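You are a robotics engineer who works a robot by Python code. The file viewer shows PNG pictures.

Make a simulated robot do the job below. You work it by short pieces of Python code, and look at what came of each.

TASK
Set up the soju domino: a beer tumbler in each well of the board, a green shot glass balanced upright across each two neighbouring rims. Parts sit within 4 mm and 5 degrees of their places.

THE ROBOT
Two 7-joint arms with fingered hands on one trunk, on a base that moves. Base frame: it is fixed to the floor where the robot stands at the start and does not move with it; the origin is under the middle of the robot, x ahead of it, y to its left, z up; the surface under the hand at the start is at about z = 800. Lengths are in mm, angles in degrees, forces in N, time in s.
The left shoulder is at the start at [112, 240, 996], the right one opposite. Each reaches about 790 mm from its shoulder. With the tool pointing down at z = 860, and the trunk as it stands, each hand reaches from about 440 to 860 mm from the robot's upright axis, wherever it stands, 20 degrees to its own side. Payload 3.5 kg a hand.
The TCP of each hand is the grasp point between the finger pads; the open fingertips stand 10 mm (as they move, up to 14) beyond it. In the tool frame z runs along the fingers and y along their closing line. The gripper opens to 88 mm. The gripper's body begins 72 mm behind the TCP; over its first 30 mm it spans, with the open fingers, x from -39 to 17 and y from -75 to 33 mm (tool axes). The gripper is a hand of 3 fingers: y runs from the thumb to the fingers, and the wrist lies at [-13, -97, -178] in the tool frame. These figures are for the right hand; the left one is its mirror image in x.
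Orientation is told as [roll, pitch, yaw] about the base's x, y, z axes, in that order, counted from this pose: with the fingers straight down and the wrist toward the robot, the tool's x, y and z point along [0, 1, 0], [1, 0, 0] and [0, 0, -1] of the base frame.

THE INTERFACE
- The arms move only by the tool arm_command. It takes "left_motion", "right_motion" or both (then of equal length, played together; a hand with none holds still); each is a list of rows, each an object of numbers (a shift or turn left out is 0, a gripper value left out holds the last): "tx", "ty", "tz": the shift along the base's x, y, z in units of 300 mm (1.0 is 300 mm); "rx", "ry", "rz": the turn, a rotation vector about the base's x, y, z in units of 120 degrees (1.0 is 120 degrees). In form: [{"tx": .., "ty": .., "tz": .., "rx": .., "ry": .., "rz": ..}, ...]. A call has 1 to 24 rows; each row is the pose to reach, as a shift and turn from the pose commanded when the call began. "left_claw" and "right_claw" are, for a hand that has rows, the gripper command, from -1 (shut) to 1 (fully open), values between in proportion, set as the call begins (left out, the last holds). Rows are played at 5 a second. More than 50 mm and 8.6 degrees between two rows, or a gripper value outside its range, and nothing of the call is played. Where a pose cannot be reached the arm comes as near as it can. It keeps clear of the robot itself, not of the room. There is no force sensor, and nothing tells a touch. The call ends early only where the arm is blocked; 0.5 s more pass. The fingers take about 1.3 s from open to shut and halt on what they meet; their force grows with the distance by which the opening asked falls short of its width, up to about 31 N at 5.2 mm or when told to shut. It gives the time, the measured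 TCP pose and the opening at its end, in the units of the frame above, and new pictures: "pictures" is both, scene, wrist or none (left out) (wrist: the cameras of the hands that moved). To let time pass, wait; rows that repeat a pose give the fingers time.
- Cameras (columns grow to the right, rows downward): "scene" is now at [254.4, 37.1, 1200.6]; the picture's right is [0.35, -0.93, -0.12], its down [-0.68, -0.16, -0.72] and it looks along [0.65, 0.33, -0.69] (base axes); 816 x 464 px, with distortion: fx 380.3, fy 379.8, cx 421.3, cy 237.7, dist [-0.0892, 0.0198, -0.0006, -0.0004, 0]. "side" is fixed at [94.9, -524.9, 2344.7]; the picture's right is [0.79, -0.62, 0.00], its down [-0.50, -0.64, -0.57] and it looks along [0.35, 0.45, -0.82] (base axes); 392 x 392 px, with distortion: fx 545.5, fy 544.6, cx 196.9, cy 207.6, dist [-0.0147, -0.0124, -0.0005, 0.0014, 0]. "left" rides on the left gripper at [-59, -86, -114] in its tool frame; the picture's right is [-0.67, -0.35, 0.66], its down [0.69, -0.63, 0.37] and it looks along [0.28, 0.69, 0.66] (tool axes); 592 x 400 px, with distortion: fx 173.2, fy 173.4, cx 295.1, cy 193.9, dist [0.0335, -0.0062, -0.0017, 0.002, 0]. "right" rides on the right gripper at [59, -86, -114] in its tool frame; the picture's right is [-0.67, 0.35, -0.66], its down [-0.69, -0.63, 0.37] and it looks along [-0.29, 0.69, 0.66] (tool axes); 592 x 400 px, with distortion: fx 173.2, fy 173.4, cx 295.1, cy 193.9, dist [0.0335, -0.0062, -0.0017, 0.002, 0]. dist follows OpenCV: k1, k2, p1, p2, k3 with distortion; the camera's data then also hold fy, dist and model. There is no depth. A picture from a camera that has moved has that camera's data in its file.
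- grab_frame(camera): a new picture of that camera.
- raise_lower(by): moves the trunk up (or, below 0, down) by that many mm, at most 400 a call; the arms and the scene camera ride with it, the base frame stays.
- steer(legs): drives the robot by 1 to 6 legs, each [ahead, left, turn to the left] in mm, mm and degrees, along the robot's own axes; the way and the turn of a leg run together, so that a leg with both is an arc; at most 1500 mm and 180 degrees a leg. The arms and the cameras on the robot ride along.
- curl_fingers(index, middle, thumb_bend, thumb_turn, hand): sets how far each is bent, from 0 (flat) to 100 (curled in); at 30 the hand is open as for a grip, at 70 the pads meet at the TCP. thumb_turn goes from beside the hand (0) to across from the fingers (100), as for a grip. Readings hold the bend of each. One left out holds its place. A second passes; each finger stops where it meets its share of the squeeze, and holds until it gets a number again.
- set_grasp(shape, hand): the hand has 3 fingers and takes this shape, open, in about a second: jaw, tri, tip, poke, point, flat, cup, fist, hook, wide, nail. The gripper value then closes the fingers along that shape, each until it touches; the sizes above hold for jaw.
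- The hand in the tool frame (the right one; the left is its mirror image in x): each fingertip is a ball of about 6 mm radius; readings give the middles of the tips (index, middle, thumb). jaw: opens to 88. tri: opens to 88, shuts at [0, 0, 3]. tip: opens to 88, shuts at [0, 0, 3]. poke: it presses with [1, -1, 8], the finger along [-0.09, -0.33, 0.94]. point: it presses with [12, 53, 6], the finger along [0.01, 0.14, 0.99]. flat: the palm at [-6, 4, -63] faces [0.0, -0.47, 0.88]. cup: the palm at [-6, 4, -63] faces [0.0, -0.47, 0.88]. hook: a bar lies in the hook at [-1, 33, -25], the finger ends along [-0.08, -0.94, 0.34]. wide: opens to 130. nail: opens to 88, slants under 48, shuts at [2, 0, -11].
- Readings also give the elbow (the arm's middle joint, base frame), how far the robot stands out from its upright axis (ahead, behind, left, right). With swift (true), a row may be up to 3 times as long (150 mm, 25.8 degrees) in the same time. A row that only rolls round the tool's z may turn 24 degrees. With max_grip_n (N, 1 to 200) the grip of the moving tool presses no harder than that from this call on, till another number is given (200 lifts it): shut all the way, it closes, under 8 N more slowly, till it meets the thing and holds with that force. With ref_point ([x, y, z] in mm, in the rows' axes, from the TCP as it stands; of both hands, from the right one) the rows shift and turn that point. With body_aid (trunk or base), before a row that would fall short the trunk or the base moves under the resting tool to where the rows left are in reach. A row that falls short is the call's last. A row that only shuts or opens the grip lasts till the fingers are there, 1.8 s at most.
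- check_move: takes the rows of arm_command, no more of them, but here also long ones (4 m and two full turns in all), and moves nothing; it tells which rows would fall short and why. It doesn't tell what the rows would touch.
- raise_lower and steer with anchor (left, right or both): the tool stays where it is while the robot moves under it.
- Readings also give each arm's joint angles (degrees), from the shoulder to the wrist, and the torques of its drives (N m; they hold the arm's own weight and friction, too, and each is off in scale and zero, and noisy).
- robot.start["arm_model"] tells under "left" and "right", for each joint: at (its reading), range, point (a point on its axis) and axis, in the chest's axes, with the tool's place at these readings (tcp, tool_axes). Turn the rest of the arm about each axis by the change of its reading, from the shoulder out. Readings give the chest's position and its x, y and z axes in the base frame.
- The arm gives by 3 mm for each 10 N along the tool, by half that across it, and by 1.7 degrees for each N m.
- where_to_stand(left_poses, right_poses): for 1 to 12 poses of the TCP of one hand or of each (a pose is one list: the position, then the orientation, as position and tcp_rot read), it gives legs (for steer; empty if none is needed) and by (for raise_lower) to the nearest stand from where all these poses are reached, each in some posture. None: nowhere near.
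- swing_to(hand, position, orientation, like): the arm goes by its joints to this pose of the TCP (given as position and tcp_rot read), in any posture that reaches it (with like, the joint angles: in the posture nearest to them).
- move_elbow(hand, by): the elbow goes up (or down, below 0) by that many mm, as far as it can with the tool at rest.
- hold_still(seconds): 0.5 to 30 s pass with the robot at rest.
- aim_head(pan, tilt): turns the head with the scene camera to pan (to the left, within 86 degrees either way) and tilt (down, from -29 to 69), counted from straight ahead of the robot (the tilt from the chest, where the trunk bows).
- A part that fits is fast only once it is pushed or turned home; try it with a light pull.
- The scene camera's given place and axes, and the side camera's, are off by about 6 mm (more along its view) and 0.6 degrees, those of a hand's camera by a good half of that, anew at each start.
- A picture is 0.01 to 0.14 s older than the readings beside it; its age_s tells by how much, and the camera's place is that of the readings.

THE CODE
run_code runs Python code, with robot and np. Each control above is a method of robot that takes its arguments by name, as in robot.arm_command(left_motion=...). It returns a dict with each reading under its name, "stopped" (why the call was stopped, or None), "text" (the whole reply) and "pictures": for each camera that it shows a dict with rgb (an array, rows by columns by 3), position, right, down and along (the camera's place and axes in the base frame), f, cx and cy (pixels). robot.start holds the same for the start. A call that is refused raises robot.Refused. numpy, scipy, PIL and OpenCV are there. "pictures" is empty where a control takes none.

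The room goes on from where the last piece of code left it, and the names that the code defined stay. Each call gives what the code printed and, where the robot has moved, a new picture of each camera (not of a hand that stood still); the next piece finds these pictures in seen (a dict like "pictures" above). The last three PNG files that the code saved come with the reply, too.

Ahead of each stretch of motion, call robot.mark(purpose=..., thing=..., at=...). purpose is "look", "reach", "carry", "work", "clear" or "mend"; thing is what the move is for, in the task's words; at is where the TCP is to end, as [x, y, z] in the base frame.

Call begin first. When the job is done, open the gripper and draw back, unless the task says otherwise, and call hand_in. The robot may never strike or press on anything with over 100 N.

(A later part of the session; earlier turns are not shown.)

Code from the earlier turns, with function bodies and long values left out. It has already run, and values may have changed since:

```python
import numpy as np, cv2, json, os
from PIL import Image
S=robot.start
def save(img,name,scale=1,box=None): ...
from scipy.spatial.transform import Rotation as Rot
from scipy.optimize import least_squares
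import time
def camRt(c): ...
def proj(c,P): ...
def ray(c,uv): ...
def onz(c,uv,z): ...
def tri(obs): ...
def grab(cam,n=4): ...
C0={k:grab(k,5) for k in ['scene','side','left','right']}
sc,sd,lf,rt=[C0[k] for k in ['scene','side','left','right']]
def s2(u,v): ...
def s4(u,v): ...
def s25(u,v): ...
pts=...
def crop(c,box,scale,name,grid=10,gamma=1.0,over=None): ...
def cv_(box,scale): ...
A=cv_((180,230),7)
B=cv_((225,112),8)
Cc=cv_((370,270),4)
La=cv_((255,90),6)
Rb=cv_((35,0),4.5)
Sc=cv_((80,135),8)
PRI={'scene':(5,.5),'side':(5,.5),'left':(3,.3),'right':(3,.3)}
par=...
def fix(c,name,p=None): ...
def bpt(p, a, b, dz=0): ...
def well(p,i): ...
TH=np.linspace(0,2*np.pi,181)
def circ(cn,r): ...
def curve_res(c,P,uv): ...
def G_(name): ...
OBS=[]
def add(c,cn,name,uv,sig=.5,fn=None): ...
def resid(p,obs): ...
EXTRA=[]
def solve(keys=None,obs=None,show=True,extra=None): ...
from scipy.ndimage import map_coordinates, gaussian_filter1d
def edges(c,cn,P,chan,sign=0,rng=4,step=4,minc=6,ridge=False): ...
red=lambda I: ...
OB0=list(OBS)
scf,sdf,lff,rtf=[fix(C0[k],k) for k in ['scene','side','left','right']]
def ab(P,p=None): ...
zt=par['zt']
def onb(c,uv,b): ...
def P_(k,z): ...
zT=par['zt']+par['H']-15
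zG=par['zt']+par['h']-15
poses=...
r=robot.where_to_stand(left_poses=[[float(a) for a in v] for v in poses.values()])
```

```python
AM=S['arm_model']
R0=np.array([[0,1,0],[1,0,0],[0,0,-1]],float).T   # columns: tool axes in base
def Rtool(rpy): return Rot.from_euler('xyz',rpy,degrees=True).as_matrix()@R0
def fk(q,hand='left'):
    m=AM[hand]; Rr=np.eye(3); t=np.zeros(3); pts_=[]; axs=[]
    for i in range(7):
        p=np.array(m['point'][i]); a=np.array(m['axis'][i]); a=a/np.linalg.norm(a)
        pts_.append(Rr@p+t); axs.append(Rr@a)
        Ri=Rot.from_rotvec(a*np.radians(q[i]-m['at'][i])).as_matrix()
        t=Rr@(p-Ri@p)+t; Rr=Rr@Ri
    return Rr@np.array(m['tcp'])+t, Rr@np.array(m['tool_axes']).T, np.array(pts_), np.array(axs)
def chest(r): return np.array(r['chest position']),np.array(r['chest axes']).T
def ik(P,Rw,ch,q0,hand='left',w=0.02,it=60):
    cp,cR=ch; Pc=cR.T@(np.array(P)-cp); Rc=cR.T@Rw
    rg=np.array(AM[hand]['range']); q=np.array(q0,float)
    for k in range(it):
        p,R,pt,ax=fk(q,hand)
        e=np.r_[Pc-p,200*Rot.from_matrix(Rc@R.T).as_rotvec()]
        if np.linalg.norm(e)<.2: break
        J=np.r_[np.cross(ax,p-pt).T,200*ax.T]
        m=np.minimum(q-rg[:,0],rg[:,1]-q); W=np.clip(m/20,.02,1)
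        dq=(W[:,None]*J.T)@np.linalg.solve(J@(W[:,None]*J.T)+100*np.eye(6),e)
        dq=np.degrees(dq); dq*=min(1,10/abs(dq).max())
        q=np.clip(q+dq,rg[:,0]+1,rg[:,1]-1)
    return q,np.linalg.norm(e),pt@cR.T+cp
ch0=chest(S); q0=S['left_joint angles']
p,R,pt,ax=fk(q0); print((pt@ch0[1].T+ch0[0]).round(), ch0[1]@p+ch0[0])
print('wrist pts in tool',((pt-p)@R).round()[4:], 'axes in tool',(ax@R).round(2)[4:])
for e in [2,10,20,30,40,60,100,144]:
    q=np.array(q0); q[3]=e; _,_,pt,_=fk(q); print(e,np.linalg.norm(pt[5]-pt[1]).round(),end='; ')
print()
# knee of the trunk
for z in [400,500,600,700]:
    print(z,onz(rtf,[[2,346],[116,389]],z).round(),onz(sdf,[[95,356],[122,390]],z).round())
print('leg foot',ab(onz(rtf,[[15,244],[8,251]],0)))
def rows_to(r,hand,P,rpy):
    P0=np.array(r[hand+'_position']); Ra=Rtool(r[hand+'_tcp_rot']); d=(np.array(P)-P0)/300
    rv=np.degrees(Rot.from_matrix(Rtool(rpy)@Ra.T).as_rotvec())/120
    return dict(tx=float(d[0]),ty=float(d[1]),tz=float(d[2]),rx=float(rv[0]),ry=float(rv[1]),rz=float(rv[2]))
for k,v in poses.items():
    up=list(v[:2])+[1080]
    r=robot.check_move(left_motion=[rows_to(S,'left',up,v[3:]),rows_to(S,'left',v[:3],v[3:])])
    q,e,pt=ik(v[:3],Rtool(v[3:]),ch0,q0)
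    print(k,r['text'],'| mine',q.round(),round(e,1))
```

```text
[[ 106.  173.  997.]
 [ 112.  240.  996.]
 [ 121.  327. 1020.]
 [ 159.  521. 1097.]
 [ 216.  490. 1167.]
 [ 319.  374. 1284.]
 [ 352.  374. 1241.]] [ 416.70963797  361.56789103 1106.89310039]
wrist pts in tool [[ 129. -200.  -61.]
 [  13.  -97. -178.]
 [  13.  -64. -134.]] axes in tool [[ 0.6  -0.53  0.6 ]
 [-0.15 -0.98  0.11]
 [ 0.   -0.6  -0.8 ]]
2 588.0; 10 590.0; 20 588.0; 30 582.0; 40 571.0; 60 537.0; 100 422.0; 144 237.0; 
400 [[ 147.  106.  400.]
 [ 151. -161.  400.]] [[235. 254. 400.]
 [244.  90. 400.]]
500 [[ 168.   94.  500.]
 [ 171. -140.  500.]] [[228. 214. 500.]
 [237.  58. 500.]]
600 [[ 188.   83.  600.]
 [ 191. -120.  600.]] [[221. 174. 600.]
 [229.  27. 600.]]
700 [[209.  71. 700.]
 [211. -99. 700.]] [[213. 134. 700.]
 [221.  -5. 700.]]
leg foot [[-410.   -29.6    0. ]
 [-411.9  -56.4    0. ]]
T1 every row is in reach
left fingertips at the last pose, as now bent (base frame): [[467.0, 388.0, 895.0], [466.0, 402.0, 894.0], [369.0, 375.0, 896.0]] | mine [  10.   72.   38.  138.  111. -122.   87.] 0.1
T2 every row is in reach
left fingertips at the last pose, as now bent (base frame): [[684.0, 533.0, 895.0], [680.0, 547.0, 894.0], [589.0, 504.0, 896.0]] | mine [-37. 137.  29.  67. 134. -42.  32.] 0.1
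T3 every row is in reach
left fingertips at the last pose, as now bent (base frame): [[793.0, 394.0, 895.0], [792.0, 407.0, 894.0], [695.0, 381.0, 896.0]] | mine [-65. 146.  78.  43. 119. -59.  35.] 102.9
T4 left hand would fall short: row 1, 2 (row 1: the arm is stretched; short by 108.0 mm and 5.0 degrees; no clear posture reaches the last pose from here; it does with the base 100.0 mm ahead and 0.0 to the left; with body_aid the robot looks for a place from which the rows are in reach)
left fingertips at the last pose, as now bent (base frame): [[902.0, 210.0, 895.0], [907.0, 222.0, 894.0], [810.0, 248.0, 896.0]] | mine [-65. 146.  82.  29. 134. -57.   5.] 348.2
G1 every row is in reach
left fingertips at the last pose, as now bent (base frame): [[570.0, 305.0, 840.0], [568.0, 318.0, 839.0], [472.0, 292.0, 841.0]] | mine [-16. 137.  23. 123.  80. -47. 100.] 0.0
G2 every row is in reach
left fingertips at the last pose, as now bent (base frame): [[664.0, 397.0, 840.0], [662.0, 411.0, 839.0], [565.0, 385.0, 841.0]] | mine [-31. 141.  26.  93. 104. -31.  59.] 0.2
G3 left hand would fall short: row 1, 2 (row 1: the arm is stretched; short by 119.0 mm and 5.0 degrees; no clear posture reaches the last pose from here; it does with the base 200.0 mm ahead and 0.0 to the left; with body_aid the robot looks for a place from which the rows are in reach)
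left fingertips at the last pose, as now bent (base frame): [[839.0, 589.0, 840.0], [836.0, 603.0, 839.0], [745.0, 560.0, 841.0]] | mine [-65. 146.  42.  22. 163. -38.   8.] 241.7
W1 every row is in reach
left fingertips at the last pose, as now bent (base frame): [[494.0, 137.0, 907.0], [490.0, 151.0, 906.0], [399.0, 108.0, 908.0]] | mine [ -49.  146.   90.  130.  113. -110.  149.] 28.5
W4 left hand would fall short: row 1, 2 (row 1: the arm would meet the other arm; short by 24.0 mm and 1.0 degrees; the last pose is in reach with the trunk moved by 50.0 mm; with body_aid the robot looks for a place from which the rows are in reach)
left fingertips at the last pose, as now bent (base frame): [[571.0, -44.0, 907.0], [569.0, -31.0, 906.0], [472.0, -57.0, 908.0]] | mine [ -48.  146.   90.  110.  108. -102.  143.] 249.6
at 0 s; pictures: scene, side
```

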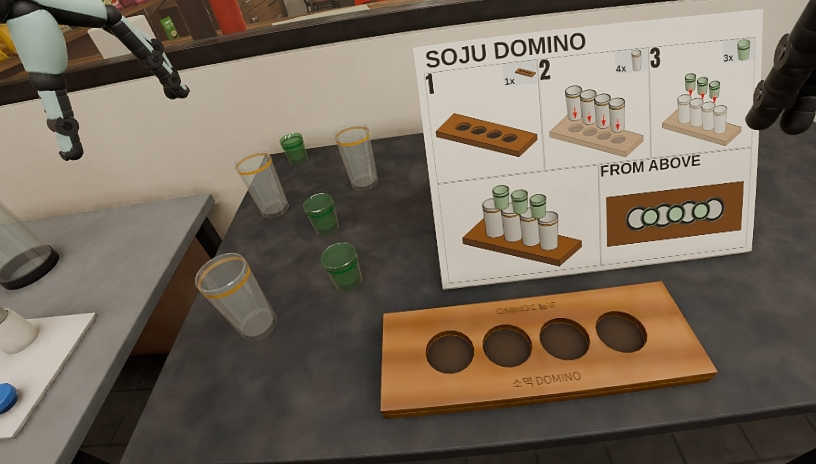

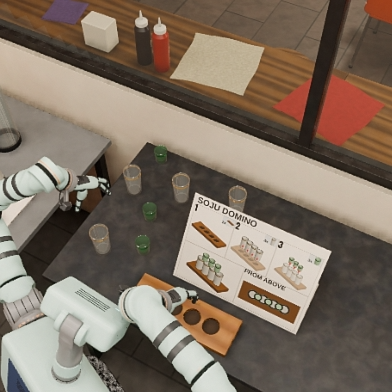

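```python
def rodr(a,t):
    K=np.array([[0,-a[2],a[1]],[a[2],0,-a[0]],[-a[1],a[0],0]]); return np.eye(3)+np.sin(t)*K+(1-np.cos(t))*K@K
_M={h:(np.array(AM[h]['point']),np.array(AM[h]['axis'])/np.linalg.norm(AM[h]['axis'],axis=1)[:,None],np.array(AM[h]['at']),np.array(AM[h]['tcp']),np.array(AM[h]['tool_axes']).T,np.array(AM[h]['range'])) for h in AM}
def fk(q,hand='left'):
    Pp,Aa,at,tcp,TA,rg=_M[hand]; Rr=np.eye(3); t=np.zeros(3); pts_=np.zeros((7,3)); axs=np.zeros((7,3))
    for i in range(7):
        p=Pp[i]; pts_[i]=Rr@p+t; axs[i]=Rr@Aa[i]
        Ri=rodr(Aa[i],np.radians(q[i]-at[i])); t=Rr@(p-Ri@p)+t; Rr=Rr@Ri
    return Rr@tcp+t,Rr@TA,pts_,axs
def ik(P,Rw,ch,q0,hand='left',it=80,center=.15,qc=None):
    cp,cR=ch; Pc=cR.T@(np.array(P)-cp); Rc=cR.T@Rw
    rg=_M[hand][5]; q=np.array(q0,float); mid=rg.mean(1); half=(rg[:,1]-rg[:,0])/2
    for k in range(it):
        p,R,pt,ax=fk(q,hand)
        e=np.r_[Pc-p,200*cv2.Rodrigues(Rc@R.T)[0].ravel()]
        J=np.r_[np.cross(ax,p-pt).T,200*ax.T]
        Jp=J.T@np.linalg.inv(J@J.T+50*np.eye(6))
        g=-((q-mid)/half)**5*60 if qc is None else (np.array(qc)-q)
        nv=np.linalg.svd(J)[2][-1]
        dq=np.degrees(Jp@e)+(center*nv*(nv@g) if k<it-8 else 0)
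        dq*=min(1,10/(abs(dq).max()+1e-9)); q=np.clip(q+dq,rg[:,0],rg[:,1])
        if abs(dq).max()<.02: break
    return q,np.linalg.norm(e),pt@cR.T+cp
def Rz(d): return rodr([0,0,1],np.radians(d))
def Rg(psi,phi=0):
    # psi: yaw from the table normal; phi: lean of the wrist to the hand's left about the closing line
    return Rz(par['byaw']+psi)@rodr([1,0,0],np.radians(-phi))@R0
def W_(a,b,z): q=bpt(par,a,b); q[2]=z; return q
def stand(a,b,th,h,x=0,tilt=0):
    Rb_=Rz(par['byaw']+th); return W_(a,b,1008.7+h)+Rb_@[x,0,0], Rb_@rodr([0,1,0],np.radians(tilt))
def card_d(P):
    q=ab(P); a=np.clip(q[:,0],-95,326); v=np.array([149,261.]); s=np.clip(((q[:,1:]-[104,804])@v)/(v@v),0,1)
    return np.linalg.norm(np.c_[q[:,0]-a,q[:,1:]-[104,804]-s[:,None]*v],axis=1)
def seg(a,b,n=12): return a+np.linspace(0,1,n)[:,None]*(b-a)
print('check lean', ab(Rg(0,30)@[13,-97,-178]+W_(0,0,0)))
tg={'T1':(-343,77,896),'T2':(-382,331,896),'T3':(-219,378,896),'T4':(-28,419,896),'G1':(-226,138,842),'G2':(-274,261,842),'G3':(-371,497,842),
'W1':(-94,0,908),'W4':(94,0,908),'S1':(-63,0,963),'S3':(63,0,963)}
def evalstand(ch,psis,phis={}):
    sh=ch[1]@[42.5,239,1.6]+ch[0]; print('shoulder',ab(sh))
    for k,v in tg.items():
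        Rw=Rg(psis[k],phis.get(k,0)); P=W_(*v)
        q,e,pt=ik(P,Rw,ch,[20,60,20,100,90,-60,60])
        rg=_M['left'][5]; mg=np.minimum(q-rg[:,0],rg[:,1]-q)
        print(k,'d',np.linalg.norm(P+Rw@[13,-97,-178]-sh).round(),q.round(),'e',round(e,1),'mg',mg.min().round(),'elbow',ab(pt[3])[0].round(),'card',(card_d(seg(pt[3],pt[5])).min()-50).round())
psis=dict(T1=-20,T2=0,T3=-15,T4=-45,G1=-10,G2=0,G3=0,W1=-15,W4=-20,S1=-15,S3=-20)
for st in [(-250,-300,-45,200),(-230,-310,-40,250)]:
    print(st); evalstand(stand(*st),psis)
```

```text
check lean [[-100.3  -97.   147.7]]
(-250, -300, -45, 200)
shoulder [[-388.9 -100.9 1210.3]]
T1 d 164.0 [-49.  37.   2. 144.  32. -91.  75.] e 107.4 mg 0.0 elbow [-652. -141. 1046.] card 317.0
T2 d 362.0 [-18.  59.  12. 114.  56. -88.  83.] e 0.0 mg 30.0 elbow [-611.   46. 1063.] card 250.0
T3 d 433.0 [ 16.  59. -17.  97.  57. -84.  77.] e 0.0 mg 47.0 elbow [-502.  140. 1067.] card 115.0
T4 d 558.0 [ 48.  38. -25.  53.  62. -66.  27.] e 0.0 mg 51.0 elbow [-318.  166. 1080.] card 37.0
G1 d 274.0 [ -14.   25.  -15.  134.   27. -112.   91.] e 0.0 mg 10.0 elbow [-511.  -55.  935.] card 175.0
G2 d 342.0 [  -7.   43.   -6.  119.   41. -103.   97.] e 0.0 mg 25.0 elbow [-541.   35.  985.] card 149.0
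G3 d 536.0 [ 16.  55.  -2.  60.  51. -64.  51.] e 0.0 mg 58.0 elbow [-492.  136. 1054.] card 276.0
W1 d 286.0 [  92.   31. -111.  134.   90. -115.  172.] e 91.1 mg 0.0 elbow [-193.  146. 1244.] card 178.0
W4 d 455.0 [  31.  -13.  -36.   91.   24. -135.  112.] e 0.0 mg 10.0 elbow [-212.  -62.  968.] card 199.0
S1 d 297.0 [ 119.   24. -120.  132.   94.  -85.  172.] e 56.0 mg 0.0 elbow [-165.   73. 1370.] card 275.0
S3 d 413.0 [ 103.   21. -103.  105.   97.  -99.  165.] e 0.0 mg 7.0 elbow [-148.   95. 1289.] card 225.0
(-230, -310, -40, 250)
shoulder [[-385.8 -123.8 1260.3]]
T1 d 218.0 [-42.  36.  -3. 144.  27. -80.  67.] e 10.5 mg 0.0 elbow [-630. -165. 1072.] card 322.0
T2 d 404.0 [ -9.  54.   3. 103.  48. -79.  74.] e 0.0 mg 41.0 elbow [-586.   20. 1083.] card 250.0
T3 d 470.0 [ 19.  48. -17.  86.  48. -77.  65.] e 0.0 mg 58.0 elbow [-473.   99. 1076.] card 115.0
T4 d 589.0 [ 55.  27. -26.  29.  61. -52.   8.] e 0.0 mg 27.0 elbow [-273.  135. 1138.] card 27.0
G1 d 321.0 [-12.  27. -19. 124.  20. -97.  86.] e 0.0 mg 20.0 elbow [-514.  -75.  989.] card 175.0
G2 d 388.0 [ -3.  37. -10. 108.  31. -90.  86.] e 0.0 mg 36.0 elbow [-518.   -6. 1014.] card 149.0
G3 d 576.0 [ 30.  47.  -7.  37.  47. -49.  35.] e 0.0 mg 35.0 elbow [-435.  129. 1101.] card 262.0
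W1 d 310.0 [  -9.   -3.  -39.  127.    3. -122.   88.] e 0.0 mg 17.0 elbow [-378. -166.  959.] card 261.0
W4 d 470.0 [  31.   -7.  -46.   86.   26. -124.  113.] e 0.0 mg 16.0 elbow [-226.  -48. 1014.] card 211.0
S1 d 311.0 [  90.   29. -106.  129.   90. -116.  172.] e 57.3 mg 0.0 elbow [-209.  137. 1281.] card 214.0
S3 d 422.0 [  24.  -13.  -38.  100.   21. -136.  104.] e 0.0 mg 10.0 elbow [-233.  -90. 1001.] card 243.0
at 0 s; pictures: none, as the robot has not moved
```

```python
robot.mark(purpose='reach',thing='beer tumbler',at=[420,363,1305])
r=robot.raise_lower(by=200)
print(r['text'])
last=r
```

```text
t: 3.0
left_position: [421.6, 362.8, 1302.5]
left_tcp_rot: [0.0, 0.1, 0.0]
left_gripper_width: 87.7
left_shape: jaw
left_bend: [30.0, 30.0, 30.0, 97.0]
left_fingertips: [[-5.2, 48.7, 2.1], [8.7, 50.5, 2.7], [0.1, -50.1, 1.3]]
left_joint angles: [7.3, 129.1, 18.0, 102.9, 139.2, -76.2, 47.5]
left_joint torques: [6.01, 7.69, 4.12, -3.17, 0.05, 0.22, 0.05]
left_elbow: [57.1, 469.7, 1423.5]
right_position: [402.4, -48.6, 1311.3]
right_tcp_rot: [-0.3, 0.1, 0.0]
right_gripper_width: 87.6
right_shape: jaw
right_bend: [30.0, 30.0, 30.0, 97.0]
right_fingertips: [[5.6, 49.1, 1.9], [-9.7, 50.4, 3.1], [0.0, -49.9, 1.1]]
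right_joint angles: [135.0, 56.8, -83.6, 109.2, -112.7, 102.7, -130.7]
right_joint torques: [10.68, 2.64, 4.46, -3.56, -0.2, -0.17, -0.06]
right_elbow: [235.6, -340.3, 1464.3]
trunk travel left (down, up): [-300.0, 155.0]
robot x, y, heading: [1.0, -0.4, -0.3]
stands out: [485.0, 230.0, 545.0, 398.0]
chest position: [-8.2, 1.1, 1224.7]
chest axes: [[0.9978, -0.0001, -0.0667], [0.0, 1.0, -0.001], [0.0667, 0.001, 0.9978]]
head pan, tilt: [21.6, 25.8]
at 3 s; pictures: scene, right, left, side
```

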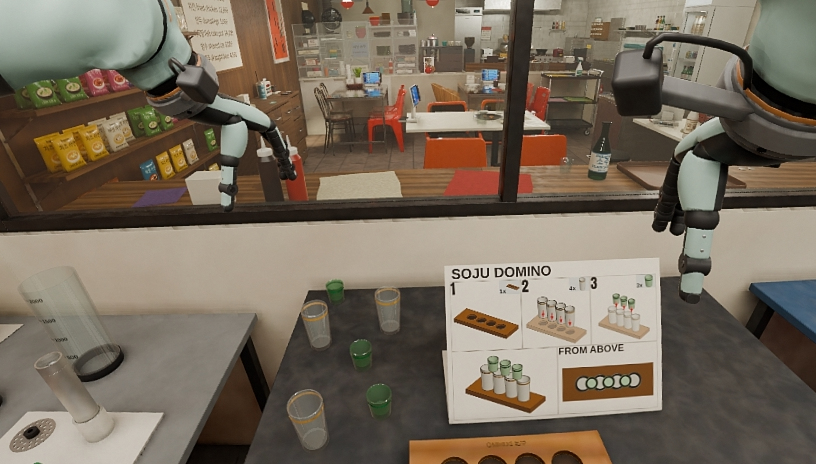

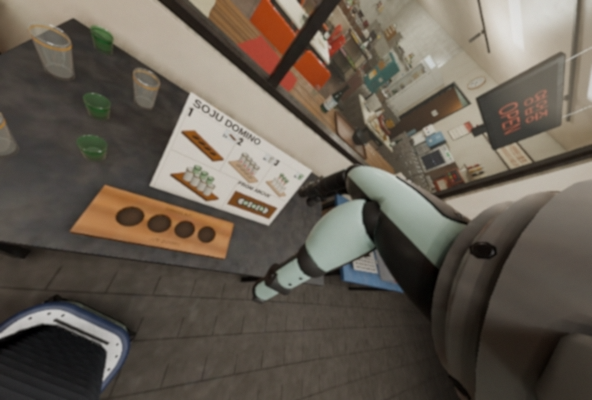

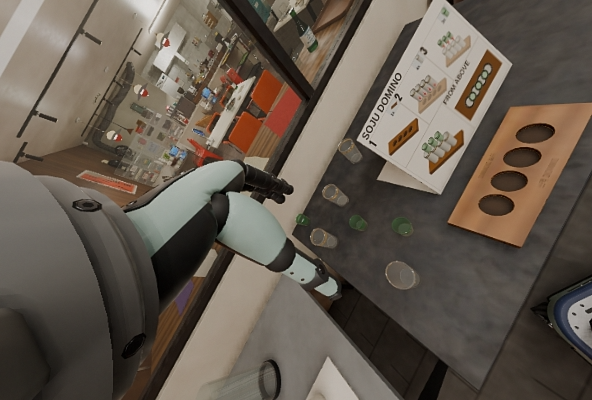

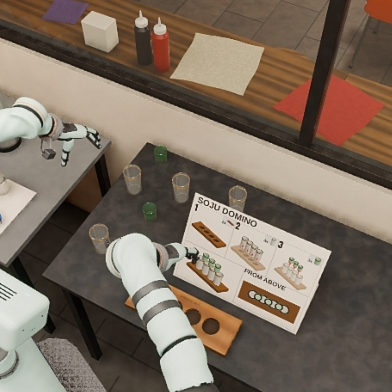

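```python
C1={k:grab(k,4) for k in ['scene','side','left','right']}
print(C1['scene']['position'],C1['scene']['along'])
crop(C1['right'],(0,200,260,400),5,'a.png',gamma=.4,grid=20)
crop(C1['side'],(0,250,200,392),6,'b.png',gamma=.55,grid=20)
crop(C1['left'],(400,220,592,400),5,'c.png',gamma=.45,grid=20)
```

```text
[ 118.2   37.2 1457.9] [ 0.8063  0.3309 -0.4902]
at 3 s; pictures: a.png, b.png, c.png
```

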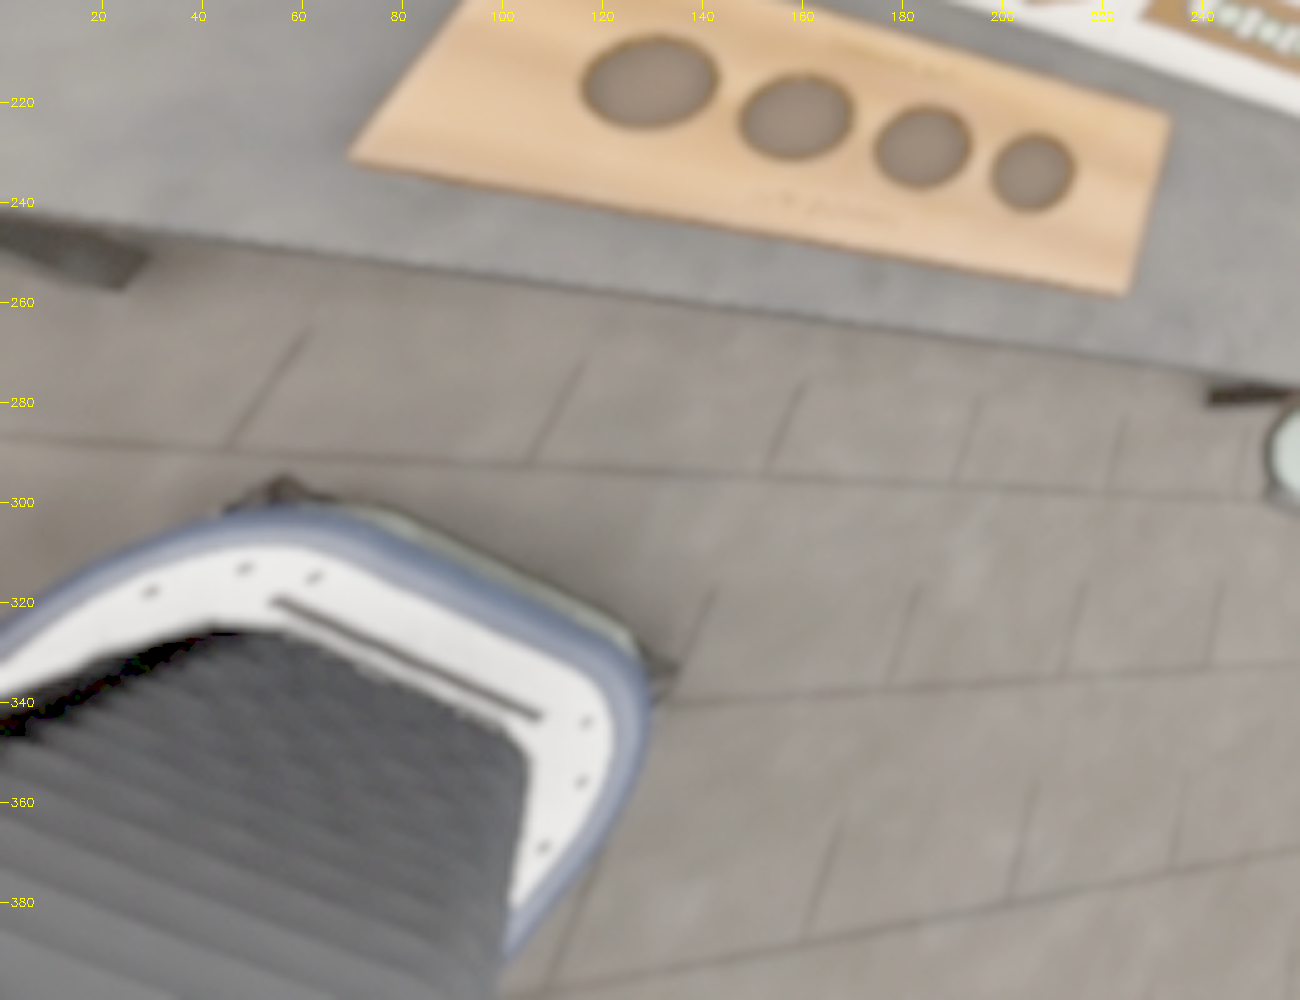

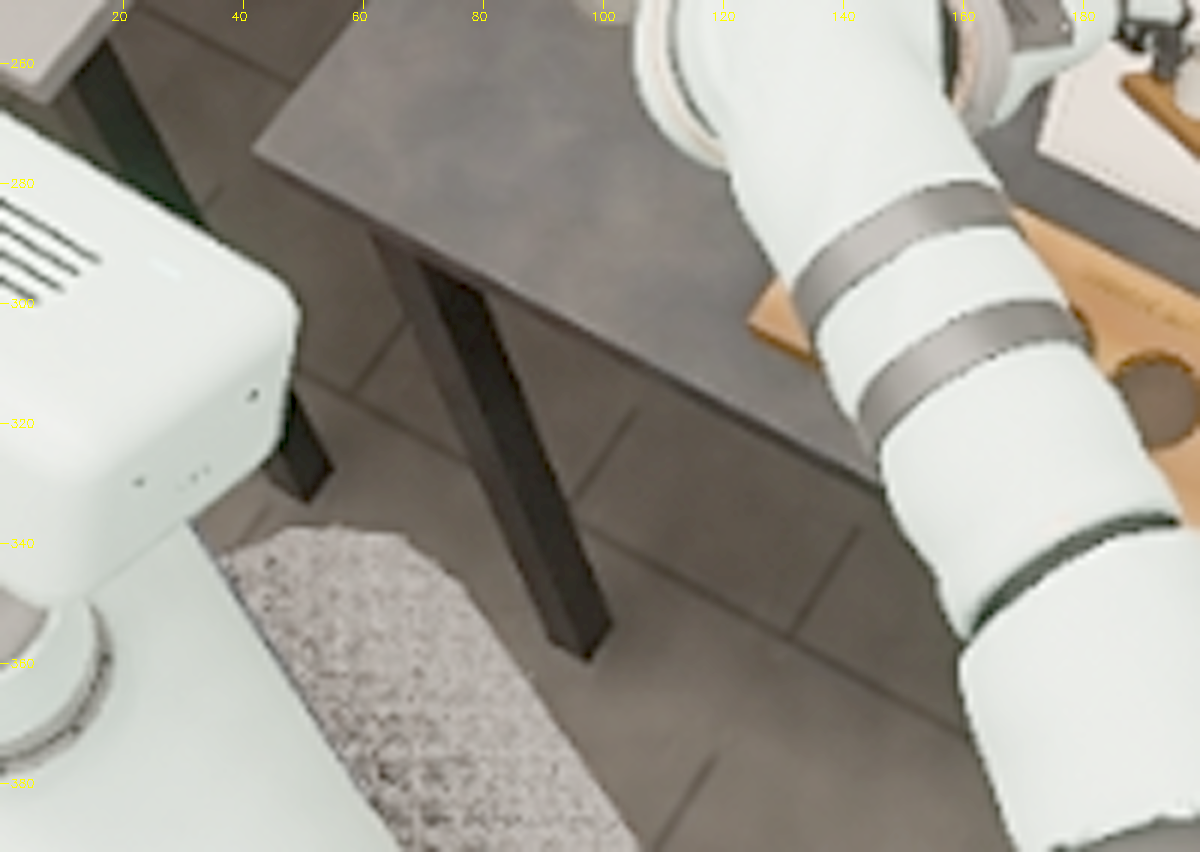

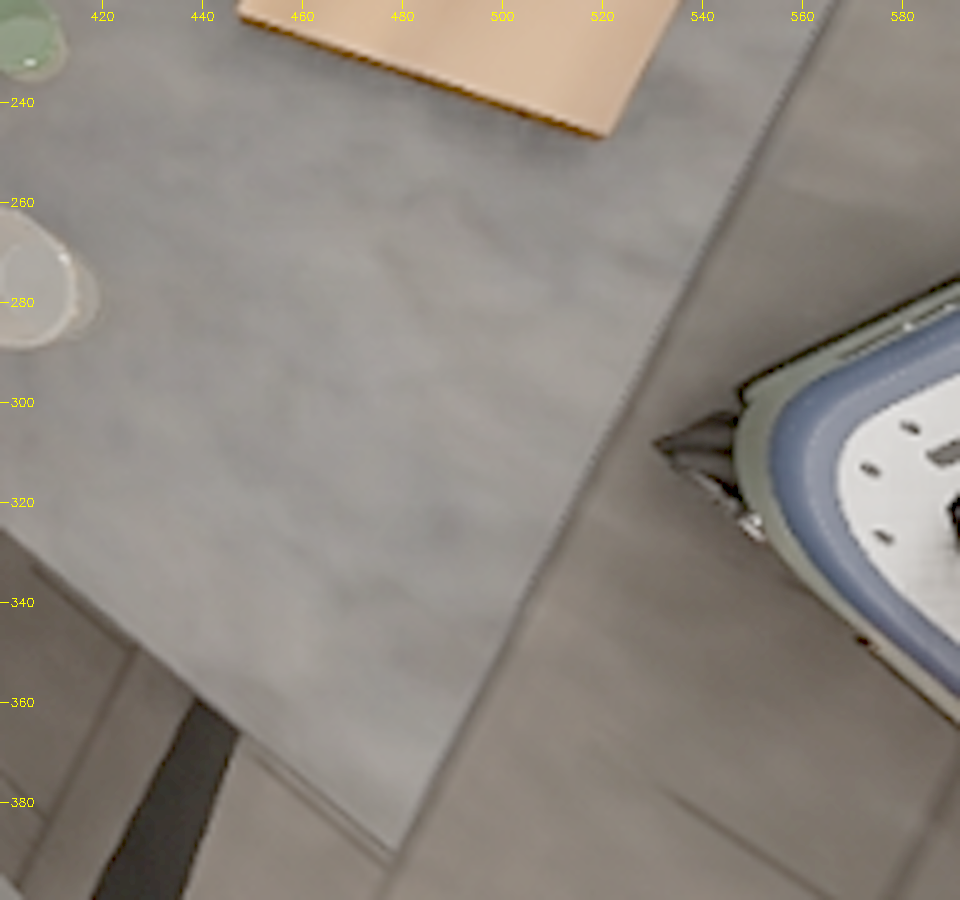

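```python
sc1,sd1,lf1,rt1=[fix(C1[k],k) for k in ['scene','side','left','right']]
Ra=cv_((0,200),5); Sb=cv_((0,250),6); Lc=cv_((400,220),5)
for z in [300,500,700,800,900,1000]:
    print(z,onz(rt1,Ra([215,628,290,634,480,718,528,770,505,960]),z)[:,:2].round().tolist(),onz(sd1,Sb([290,530,400,535,465,585,638,848]),z)[:,:2].round().tolist(), onz(lf1,Lc([950,520]),z)[:,:2].round().tolist())
print('screws',tri([(rt1,Ra([245,569])[0]),(lf1,Lc([870,469])[0])]),tri([(rt1,Ra([315,577])[0]),(lf1,Lc([910,428])[0])]))
print('wheel',tri([(rt1,Ra([284,478])[0]),(lf1,Lc([655,444])[0])]))
print('leg',ab(onz(sd1,Sb([552,640,587,662,612,622]),0)),ab(onz(rt1,Ra([150,256,124,290]),0)))
print('base outline',onz(rt1,Ra([380,505,630,630,650,700,590,850,0,622,200,515]),200).round())
print('base outline',onz(lf1,Lc([740,390,958,275,735,480,790,580,958,725]),150).round())
```

```text
300 [[157.0, 106.0], [168.0, 71.0], [168.0, -62.0], [155.0, -113.0], [74.0, -188.0]] [[135.0, 470.0], [190.0, 423.0], [206.0, 368.0], [203.0, 156.0]] [[155.0, 131.0]]
500 [[185.0, 89.0], [194.0, 61.0], [194.0, -49.0], [183.0, -91.0], [117.0, -152.0]] [[131.0, 373.0], [181.0, 330.0], [195.0, 280.0], [192.0, 89.0]] [[188.0, 162.0]]
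700 [[213.0, 73.0], [220.0, 50.0], [221.0, -35.0], [212.0, -68.0], [160.0, -116.0]] [[127.0, 275.0], [171.0, 237.0], [184.0, 193.0], [182.0, 22.0]] [[220.0, 193.0]]
800 [[228.0, 65.0], [234.0, 45.0], [234.0, -29.0], [227.0, -57.0], [182.0, -99.0]] [[125.0, 227.0], [167.0, 191.0], [179.0, 149.0], [177.0, -11.0]] [[236.0, 208.0]]
900 [[242.0, 57.0], [247.0, 40.0], [247.0, -22.0], [241.0, -46.0], [203.0, -81.0]] [[123.0, 178.0], [162.0, 145.0], [173.0, 105.0], [171.0, -44.0]] [[253.0, 224.0]]
1000 [[256.0, 48.0], [260.0, 35.0], [260.0, -15.0], [255.0, -35.0], [225.0, -63.0]] [[121.0, 129.0], [157.0, 98.0], [168.0, 62.0], [166.0, -78.0]] [[269.0, 239.0]]
screws (array([179.48646842, 127.54363165, 246.51548089]), [array([ 0.1, -0. ]), array([0.1, 0.1])]) (array([189.24707281,  91.88464254, 246.33796266]), [array([-0.2,  0.2]), array([-0.3, -0.2])])
wheel (array([211.9247857 , 185.10676559,  39.71860185]), [array([ 0., -0.]), array([0., 0.])])
leg [[-445.2  -62.2    0. ]
 [-413.1  -63.6    0. ]
 [-414.1  -29.6    0. ]] [[-414.6  -28.9    0. ]
 [-413.7  -58.5    0. ]]
base outline [[ 234.  104.  200.]
 [ 232. -111.  200.]
 [ 201. -164.  200.]
 [ 116. -204.  200.]
 [ 105.  207.  200.]
 [ 189.  182.  200.]]
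base outline [[229. 124. 150.]
 [233. -30. 150.]
 [188. 178. 150.]
 [135. 207. 150.]
 [ 49. 207. 150.]]
at 3 s; pictures: none, as the robot has not moved
```

```python
def cur(): return last
def hypo(st):
    # maps a world pose seen from stand st=(a,b,theta) onto the robot as it stands now
    x,y,hd=last['robot x, y, heading']
    Rn=Rz(hd); Rs=Rz(par['byaw']+st[2]); o=W_(st[0],st[1],0)
    return lambda P,Rw:(Rn@Rs.T@(P-o)+[x,y,0],Rn@Rs.T@Rw)
def row(P0,Ra_,P,Rw):
    d=(np.array(P)-P0)/300; rv=np.degrees(Rot.from_matrix(Rw@Ra_.T).as_rotvec())/120
    return dict(tx=float(d[0]),ty=float(d[1]),tz=float(d[2]),rx=float(rv[0]),ry=float(rv[1]),rz=float(rv[2]))
def chk(st,L):
    f=hypo(st) if st else (lambda P,R:(P,R))
    P0=np.array(last['left_position']); Ra_=Rtool(last['left_tcp_rot'])
    rows=[row(P0,Ra_,*f(P,Rw)) for P,Rw in L]
    return robot.check_move(left_motion=rows)['text'].split('\nleft fingertips')[0]
def pose(k,psi,dz=0,phi=0):
    a,b,z=tg[k]; return W_(a,b,z+dz),Rg(psi,phi)
for st in [(-240,-350,-45),(-280,-352,-55),(-300,-352,-65),(-340,-345,-75)]:
    ch=stand(*st,216,-8.2,3.8); sh=ch[1]@[42.5,239,1.6]+ch[0]
    print('====',st,ab(sh))
    for k,psi in dict(T1=-30,T2=-10,T3=-20,T4=-35,G1=-30,G2=-15,G3=-5,W1=-25,W4=-25,S1=-25,S3=-25).items():
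        P,Rw=pose(k,psi)
        t0=time.time()
        print(k,np.linalg.norm(P+Rw@[13,-97,-178]-sh).round(),chk(st,[pose(k,psi,80),pose(k,psi)])[:170])
print(time.time()-t0)
```

```text
==== (-240, -350, -45) [[-384.7 -156.7 1223.5]]
T1 217.0 left hand would fall short: row 1, 2 (row 1: joint 4 at its end (1 is at the shoulder); short by 162.0 mm and 7.0 degrees; another posture of the arm reaches the last pos
T2 423.0 every row is in reach
T3 487.0 left hand would fall short: row 1, 2 (row 1: joint 1, 2 at its end (1 is at the shoulder); short by 5.0 mm and 0.0 degrees; another posture of the arm reaches the last po
T4 600.0 left hand would fall short: row 1, 2 (row 1: joint 1, 2 at its end (1 is at the shoulder); short by 156.0 mm and 3.0 degrees; another posture of the arm reaches the last 
G1 314.0 every row is in reach
G2 392.0 every row is in reach
G3 594.0 left hand would fall short: row 1, 2 (row 1: joint 1, 5 at its end (1 is at the shoulder); short by 103.0 mm and 8.0 degrees; another posture of the arm reaches the last 
W1 285.0 left hand would fall short: row 1, 2 (row 1: joint 1, 2 at its end (1 is at the shoulder); short by 72.0 mm and 3.0 degrees; another posture of the arm reaches the last p
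W4 454.0 left hand would fall short: row 1, 2 (row 1: joint 1, 2 at its end (1 is at the shoulder); short by 222.0 mm and 9.0 degrees; another posture of the arm reaches the last 
S1 291.0 left hand would fall short: row 1, 2 (row 1: joint 1, 2 at its end (1 is at the shoulder); short by 68.0 mm and 3.0 degrees; another posture of the arm reaches the last p
S3 410.0 left hand would fall short: row 1, 2 (row 1: joint 2 at its end (1 is at the shoulder); short by 176.0 mm and 9.0 degrees; another posture of the arm reaches the last pos
==== (-280, -352, -55) [[-389.  -136.5 1223.5]]
T1 203.0 left hand would fall short: row 1, 2 (row 1: joint 4 at its end (1 is at the shoulder); short by 184.0 mm and 11.0 degrees; the last pose is in reach with the trunk moved
T2 404.0 every row is in reach
T3 470.0 left hand would fall short: row 2 (row 2: joint 1, 2 at its end (1 is at the shoulder); short by 46.0 mm and 0.0 degrees; another posture of the arm reaches the last pose
T4 586.0 left hand would fall short: row 1, 2 (row 1: joint 1, 2 at its end (1 is at the shoulder); short by 116.0 mm and 5.0 degrees; another posture of the arm reaches the last 
G1 301.0 every row is in reach
G2 377.0 every row is in reach
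G3 575.0 every row is in reach
W1 284.0 left hand would fall short: row 1, 2 (row 1: joint 1, 2 at its end (1 is at the shoulder); short by 54.0 mm and 5.0 degrees; another posture of the arm reaches the last p
W4 455.0 left hand would fall short: row 1, 2 (row 1: joint 1, 2 at its end (1 is at the shoulder); short by 189.0 mm and 13.0 degrees; another posture of the arm reaches the last
S1 290.0 left hand would fall short: row 1, 2 (row 1: joint 1, 2 at its end (1 is at the shoulder); short by 45.0 mm and 4.0 degrees; another posture of the arm reaches the last p
S3 411.0 left hand would fall short: row 1, 2 (row 1: joint 1, 2 at its end (1 is at the shoulder); short by 141.0 mm and 11.0 degrees; another posture of the arm reaches the last
==== (-300, -352, -65) [[-369.9 -120.9 1223.5]]
T1 195.0 left hand would fall short: row 1, 2 (row 1: joint 4 at its end (1 is at the shoulder); short by 227.0 mm and 18.0 degrees; the last pose is in reach with the trunk moved
T2 391.0 every row is in reach
T3 451.0 every row is in reach
T4 563.0 left hand would fall short: row 1, 2 (row 1: joint 1, 2 at its end (1 is at the shoulder); short by 66.0 mm and 4.0 degrees; another posture of the arm reaches the last p
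G1 285.0 every row is in reach
G2 360.0 every row is in reach
G3 561.0 every row is in reach
W1 265.0 left hand would fall short: row 1, 2 (row 1: joint 1, 2 at its end (1 is at the shoulder); short by 23.0 mm and 3.0 degrees; another posture of the arm reaches the last p
W4 435.0 left hand would fall short: row 1, 2 (row 1: joint 1, 2 at its end (1 is at the shoulder); short by 139.0 mm and 14.0 degrees; another posture of the arm reaches the last
S1 270.0 left hand would fall short: row 1, 2 (row 1: joint 1, 2 at its end (1 is at the shoulder); short by 8.0 mm and 1.0 degrees; another posture of the arm reaches the last po
S3 391.0 left hand would fall short: row 1, 2 (row 1: joint 1, 2 at its end (1 is at the shoulder); short by 90.0 mm and 11.0 degrees; another posture of the arm reaches the last 
==== (-340, -345, -75) [[-368.7 -105.3 1223.5]]
T1 186.0 left hand would fall short: row 1, 2 (row 1: joint 4 at its end (1 is at the shoulder); short by 259.0 mm and 25.0 degrees; the last pose is in reach with the trunk moved
T2 377.0 every row is in reach
T3 436.0 every row is in reach
T4 550.0 left hand would fall short: row 1, 2 (row 1: joint 1, 2, 5 at its end (1 is at the shoulder); short by 38.0 mm and 3.0 degrees; another posture of the arm reaches the las
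G1 275.0 left hand would fall short: row 1, 2 (row 1: joint 1, 4 at its end (1 is at the shoulder); short by 139.0 mm and 15.0 degrees; another posture of the arm reaches the last
G2 348.0 every row is in reach
G3 547.0 every row is in reach
W1 262.0 left hand would fall short: row 1, 2 (row 1: joint 2, 7 at its end (1 is at the shoulder); short by 17.0 mm and 3.0 degrees; another posture of the arm reaches the last p
W4 433.0 left hand would fall short: row 1, 2 (row 1: joint 1, 2 at its end (1 is at the shoulder); short by 102.0 mm and 14.0 degrees; another posture of the arm reaches the last
S1 267.0 left hand would fall short: row 2 (row 2: joint 1, 2, 7 at its end (1 is at the shoulder); short by 48.0 mm and 0.0 degrees; another posture of the arm reaches the last p
S3 388.0 left hand would fall short: row 1, 2 (row 1: joint 1, 2 at its end (1 is at the shoulder); short by 57.0 mm and 9.0 degrees; another posture of the arm reaches the last p
0.49759936332702637
at 3 s; pictures: scene, side
```

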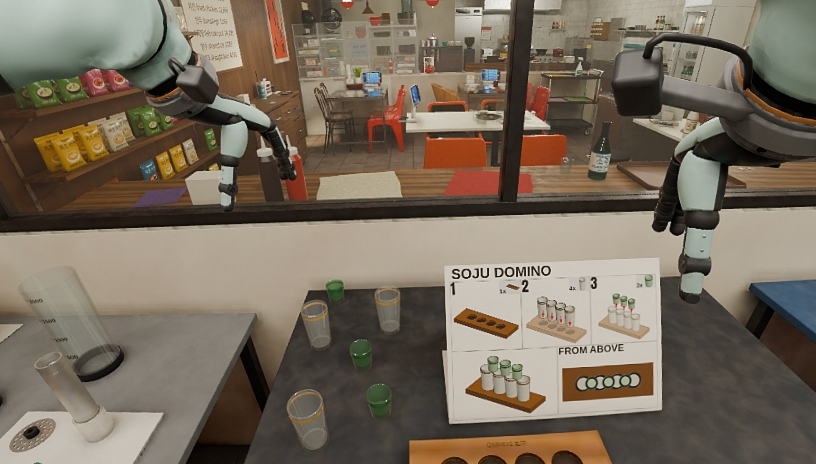

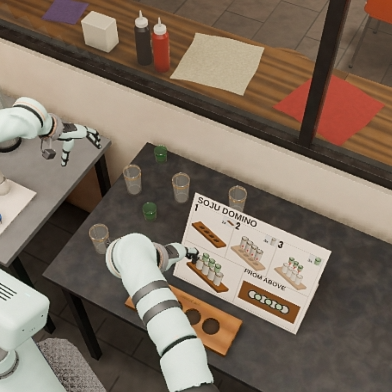

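```python
def newton(q,Pc,Rc,hand='left',n=4):
    for k in range(n):
        p,R,pt,ax=fk(q,hand)
        e=np.r_[Pc-p,200*cv2.Rodrigues(Rc@R.T)[0].ravel()]
        J=np.r_[np.cross(ax,p-pt).T,200*ax.T]
        if np.linalg.norm(e)<.3: break
        dq=np.degrees(J.T@np.linalg.solve(J@J.T+20*np.eye(6),e)); q=q+dq*min(1,15/abs(dq).max())
    return q,np.linalg.norm(e),J,pt
def body_d(Pc):
    # chest frame; chest box and sleeve
    def box(lo,hi,r):
        d=np.maximum(np.maximum(np.array(lo)+r-Pc,Pc-np.array(hi)+r),0); return np.linalg.norm(d,axis=1)-r
    return np.minimum(np.minimum(box([-110,-170,-400],[110,170,60],40),box([-150,-185,-900],[210,185,-300],70)),box([-20,-130,130],[170,150,300],40))
def manifold(P,Rw,ch,seed=(30,40,-20,90,50,-80,70),hand='left'):
    cp,cR=ch; Pc=cR.T@(np.array(P)-cp); Rc=cR.T@Rw; rg=_M[hand][5]
    q,e,J,pt=newton(np.array(seed,float),Pc,Rc,hand,40)
    if e>1: return []
    out=[]
    for sgn in (-1,1):
        qq=q.copy(); nv0=np.linalg.svd(J)[2][-1]; nv0=nv0*np.sign(nv0[2])*-sgn; L=[]
        for s in range(40):
            qq,e,JJ,pt=newton(qq,Pc,Rc,hand)
            mg=np.minimum(qq-rg[:,0],rg[:,1]-qq)
            pw=pt@cR.T+cp
            bd=min(body_d(seg(pt[1],pt[3])[6:]).min(),body_d(seg(pt[3],pt[5])).min())-50
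            L.append(dict(q=qq.copy(),mg=mg.min(),j=int(mg.argmin())+1,el=ab(pw[3])[0],card=card_d(seg(pw[3],pw[5])).min()-50,body=bd))
            nv=np.linalg.svd(JJ)[2][-1]; nv*=np.sign(nv@nv0); nv0=nv; qq=qq+6*nv
        out=L[::-1] if sgn<0 else out+L[1:]
    return out
def summary(name,P,Rw,ch):
    sh=ch[1]@[42.5,239,1.6]+ch[0]
    M=manifold(P,Rw,ch); ok=[m for m in M if m['mg']>5 and m['body']>15 and m['el'][2]>990 and m['card']>25 and m['q'][1]<100]
    d=np.linalg.norm(P+Rw@[13,-97,-178]-sh).round()
    if not ok: print(name,d,'none'); return
    b=max(ok,key=lambda m:min(m['mg'],m['body']/2,m['card']/2,(m['el'][2]-960)/2))
    print(name,d,'n',len(ok),'elz',ok[0]['el'][2].round(),ok[-1]['el'][2].round(),'best',b['q'].round().astype(int),'mg',round(b['mg']),'J',b['j'],'el',b['el'].round().astype(int),'body',round(b['body']),'card',round(b['card']))
tg.update(W2=(-31,0,908),W3=(31,0,908),S2=(0,0,963))
for st in [(-157,-461,-23.5),(-280,-352,-55),(-320,-352,-65)]:
    ch=stand(*st,216,-8.2,3.8); print('====',st,ab(ch[1]@[42.5,239,1.6]+ch[0]))
    for k,psi in [('T1',-10),('T2',-10),('T3',-20),('T4',-35),('G1',-30),('G2',-15),('G3',-5),('W1',0),('W1',-25),('W2',-25),('W4',-25),('S1',-25),('S1',-40),('S3',-25)]:
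        summary(f'{k} {psi}',*pose(k,psi),ch)
```

```text
==== (-157, -461, -23.5) [[-362.5 -334.2 1223.5]]
T1 -10 351.0 n 37 elz 1002.0 1312.0 best [  2  47  -2 117  54 -89  61] mg 27 J 4 el [-556 -229 1016] body 139 card 316
T2 -10 593.0 n 61 elz 1166.0 1175.0 best [ 67  29  88  23 -23 -56 -21] mg 21 J 4 el [-357  -37 1137] body 124 card 264
T3 -20 651.0 none
T4 -35 747.0 none
G1 -30 451.0 n 37 elz 990.0 1273.0 best [ 30  53 -39  92  55 -60  50] mg 52 J 4 el [-506 -118 1066] body 144 card 189
G2 -15 547.0 n 64 elz 1169.0 1223.0 best [ 64  56 -87  58  75 -32  54] mg 56 J 4 el [-440  -43 1162] body 146 card 172
G3 -5 764.0 none
W1 0 375.0 n 27 elz 993.0 1331.0 best [  41   32  -50  114   61 -131  131] mg 30 J 4 el [-388 -103 1027] body 105 card 264
W1 -25 359.0 n 29 elz 999.0 1344.0 best [  35   37  -44  117   52 -106   93] mg 27 J 4 el [-426 -113 1025] body 114 card 256
W2 -25 400.0 n 30 elz 990.0 1347.0 best [  45   30  -51  107   52 -106   98] mg 37 J 4 el [-366  -93 1037] body 102 card 251
W4 -25 495.0 n 32 elz 1002.0 1313.0 best [ 85  19 -92  80  67 -79 115] mg 42 J 2 el [-226  -53 1187] body 90 card 252
S1 -25 362.0 n 33 elz 994.0 1399.0 best [  39   27  -36  117   60 -123   95] mg 27 J 4 el [-373 -112 1016] body 96 card 279
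S1 -40 361.0 n 33 elz 998.0 1390.0 best [  38   31  -35  117   62 -110   75] mg 27 J 4 el [-393 -108 1022] body 105 card 267
S3 -25 457.0 n 35 elz 1000.0 1371.0 best [ 86  28 -85  93  72 -88 117] mg 51 J 4 el [-264  -35 1210] body 104 card 276
==== (-280, -352, -55) [[-389.  -136.5 1223.5]]
T1 -10 193.0 none
T2 -10 404.0 n 33 elz 1131.0 1266.0 best [-23  59  22 103  58 -72  65] mg 41 J 4 el [-608   29 1090] body 162 card 267
T3 -20 470.0 n 61 elz 1177.0 1297.0 best [ 12  61  -5  85  58 -73  62] mg 59 J 4 el [-488  112 1082] body 161 card 124
T4 -35 586.0 none
G1 -30 301.0 n 37 elz 991.0 1266.0 best [-16  41  -5 128  36 -87  76] mg 16 J 4 el [-562  -17 1003] body 127 card 189
G2 -15 377.0 n 49 elz 1087.0 1280.0 best [-12  54   1 110  43 -78  82] mg 34 J 4 el [-565   39 1048] body 152 card 172
G3 -5 575.0 n 64 elz 1136.0 1182.0 best [ 45  39  90  38  -9 -58 -10] mg 36 J 4 el [-341  124 1074] body 136 card 213
W1 0 316.0 none
W1 -25 284.0 n 8 elz 1001.0 1095.0 best [  25   38  -46  134   69 -152  150] mg 10 J 4 el [-376   68 1001] body 113 card 222
W2 -25 339.0 n 14 elz 998.0 1181.0 best [  40   37  -55  122   72 -144  152] mg 20 J 7 el [-308   89 1036] body 114 card 182
W4 -25 455.0 n 32 elz 994.0 1333.0 best [  53   22  -54   92   62 -127  135] mg 37 J 7 el [-212   50 1056] body 91 card 156
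S1 -25 290.0 none
S1 -40 276.0 n 28 elz 999.0 1365.0 best [  28   34  -35  136   74 -151  129] mg 8 J 4 el [-349   63  999] body 105 card 216
S3 -25 411.0 n 35 elz 992.0 1388.0 best [  59   30  -56  105   81 -141  150] mg 22 J 7 el [-218   84 1093] body 109 card 152
==== (-320, -352, -65) [[-389.9 -120.9 1223.5]]
T1 -10 183.0 none
T2 -10 389.0 n 30 elz 1122.0 1254.0 best [-28  45  36 107  56 -81  62] mg 37 J 4 el [-599   22 1050] body 138 card 267
T3 -20 456.0 n 61 elz 1167.0 1298.0 best [ -3  69   1  89  59 -69  71] mg 55 J 4 el [-503  137 1112] body 173 card 124
T4 -35 573.0 n 13 elz 1166.0 1214.0 best [ 68  64 -96  43 103 -33  41] mg 41 J 4 el [-282  166 1194] body 155 card 26
G1 -30 292.0 n 39 elz 991.0 1265.0 best [-22  42   0 130  34 -88  83] mg 14 J 4 el [-569   13 1014] body 126 card 189
G2 -15 364.0 n 52 elz 1075.0 1285.0 best [-24  65   1 113  43 -73  99] mg 31 J 4 el [-574   94 1108] body 167 card 172
G3 -5 561.0 n 67 elz 1131.0 1204.0 best [ 38  39  96  48  -4 -63 -10] mg 46 J 4 el [-329  124 1054] body 136 card 202
W1 0 315.0 none
W1 -25 282.0 n 4 elz 1002.0 1041.0 best [  26   46  -46  134   78 -155  164] mg 8 J 7 el [-354  107 1027] body 128 card 206
W2 -25 338.0 n 11 elz 993.0 1127.0 best [  34   40  -47  122   75 -149  157] mg 15 J 6 el [-302   95 1029] body 119 card 174
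W4 -25 454.0 n 32 elz 994.0 1328.0 best [  50   28  -49   93   63 -130  138] mg 34 J 7 el [-207   57 1054] body 102 card 148
S1 -25 289.0 none
S1 -40 273.0 n 29 elz 990.0 1350.0 best [  25   38  -30  136   78 -156  137] mg 8 J 4 el [-340   81 1003] body 114 card 205
S3 -25 410.0 n 36 elz 990.0 1384.0 best [  54   35  -49  105   83 -146  154] mg 18 J 6 el [-214   88 1084] body 117 card 143
at 3 s; pictures: none, as the robot has not moved
```

```python
def tips_w(r,hand='left'):
    return np.array(r[hand+'_fingertips'])@Rtool(r[hand+'_tcp_rot']).T+np.array(r[hand+'_position'])
def sphere_outline(c,P,r):
    t=np.array(c['position']); d=P-t; L=np.linalg.norm(d); d/=L
    e1=np.cross(d,[0,0,1.]); e1/=np.linalg.norm(e1); e2=np.cross(d,e1)
    rr=r*np.sqrt(1-(r/L)**2)
    return P-d*r*r/L+rr*(np.cos(TH)[:,None]*e1+np.sin(TH)[:,None]*e2)
g=robot.grab_frame(camera='left'); print([k for k in g])
Rt_=Rtool(last['left_tcp_rot']); print('cam in tool',(C1['left']['position']-last['left_position'])@Rt_, camRt(C1['left'])[0]@Rt_)
Rt_=Rtool(S['left_tcp_rot']); print('cam in tool',(C0['left']['position']-S['left_position'])@Rt_, camRt(C0['left'])[0]@Rt_)
ov=[(proj(lf1,sphere_outline(lf1,P,6))[::8],(255,0,0)) for P in tips_w(last)]
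a=crop(C1['left'],(240,155,310,215),12,None,gamma=.5,over=ov); b=crop(C1['left'],(285,250,355,310),12,None,gamma=.5,over=ov)
Image.fromarray(np.hstack([a,b])).save('a.png')
ov=[(proj(sc1,sphere_outline(sc1,P,6))[::8],(255,0,0)) for P in np.r_[tips_w(last),tips_w(last,'right')]]
a=crop(C1['scene'],(205,130,315,220),8,None,gamma=.5,over=ov); b=crop(C1['scene'],(635,195,725,310),720/115,None,gamma=.5,over=ov)
Image.fromarray(np.hstack([a,b[:720]])).save('b.png')
scf=fix(sc,'scene')
ov=[(proj(scf,sphere_outline(scf,P,6))[::8],(255,0,0)) for P in np.r_[tips_w(S),tips_w(S,'right')]]
a=crop(sc,(40,60,200,170),6,None,gamma=.5,over=ov); b=crop(sc,(730,50,816,160),6,None,gamma=.5,over=ov)
Image.fromarray(np.hstack([a,b])).save('c.png')
```

```text
['stopped', 'text', 'taken', 'pictures']
cam in tool [ -59.9         -85.29813969 -113.45129953] [[-0.6699341  -0.34708249  0.65629417]
 [ 0.68503947 -0.62976123  0.36622633]
 [ 0.28619788  0.69493492  0.65966373]]
cam in tool [ -61.1  -85.4 -111.4] [[-0.67062441 -0.34888857  0.65462941]
 [ 0.68549999 -0.62870573  0.36717689]
 [ 0.28346544  0.69498624  0.66078852]]
at 3 s; pictures: a.png, b.png, c.png
```

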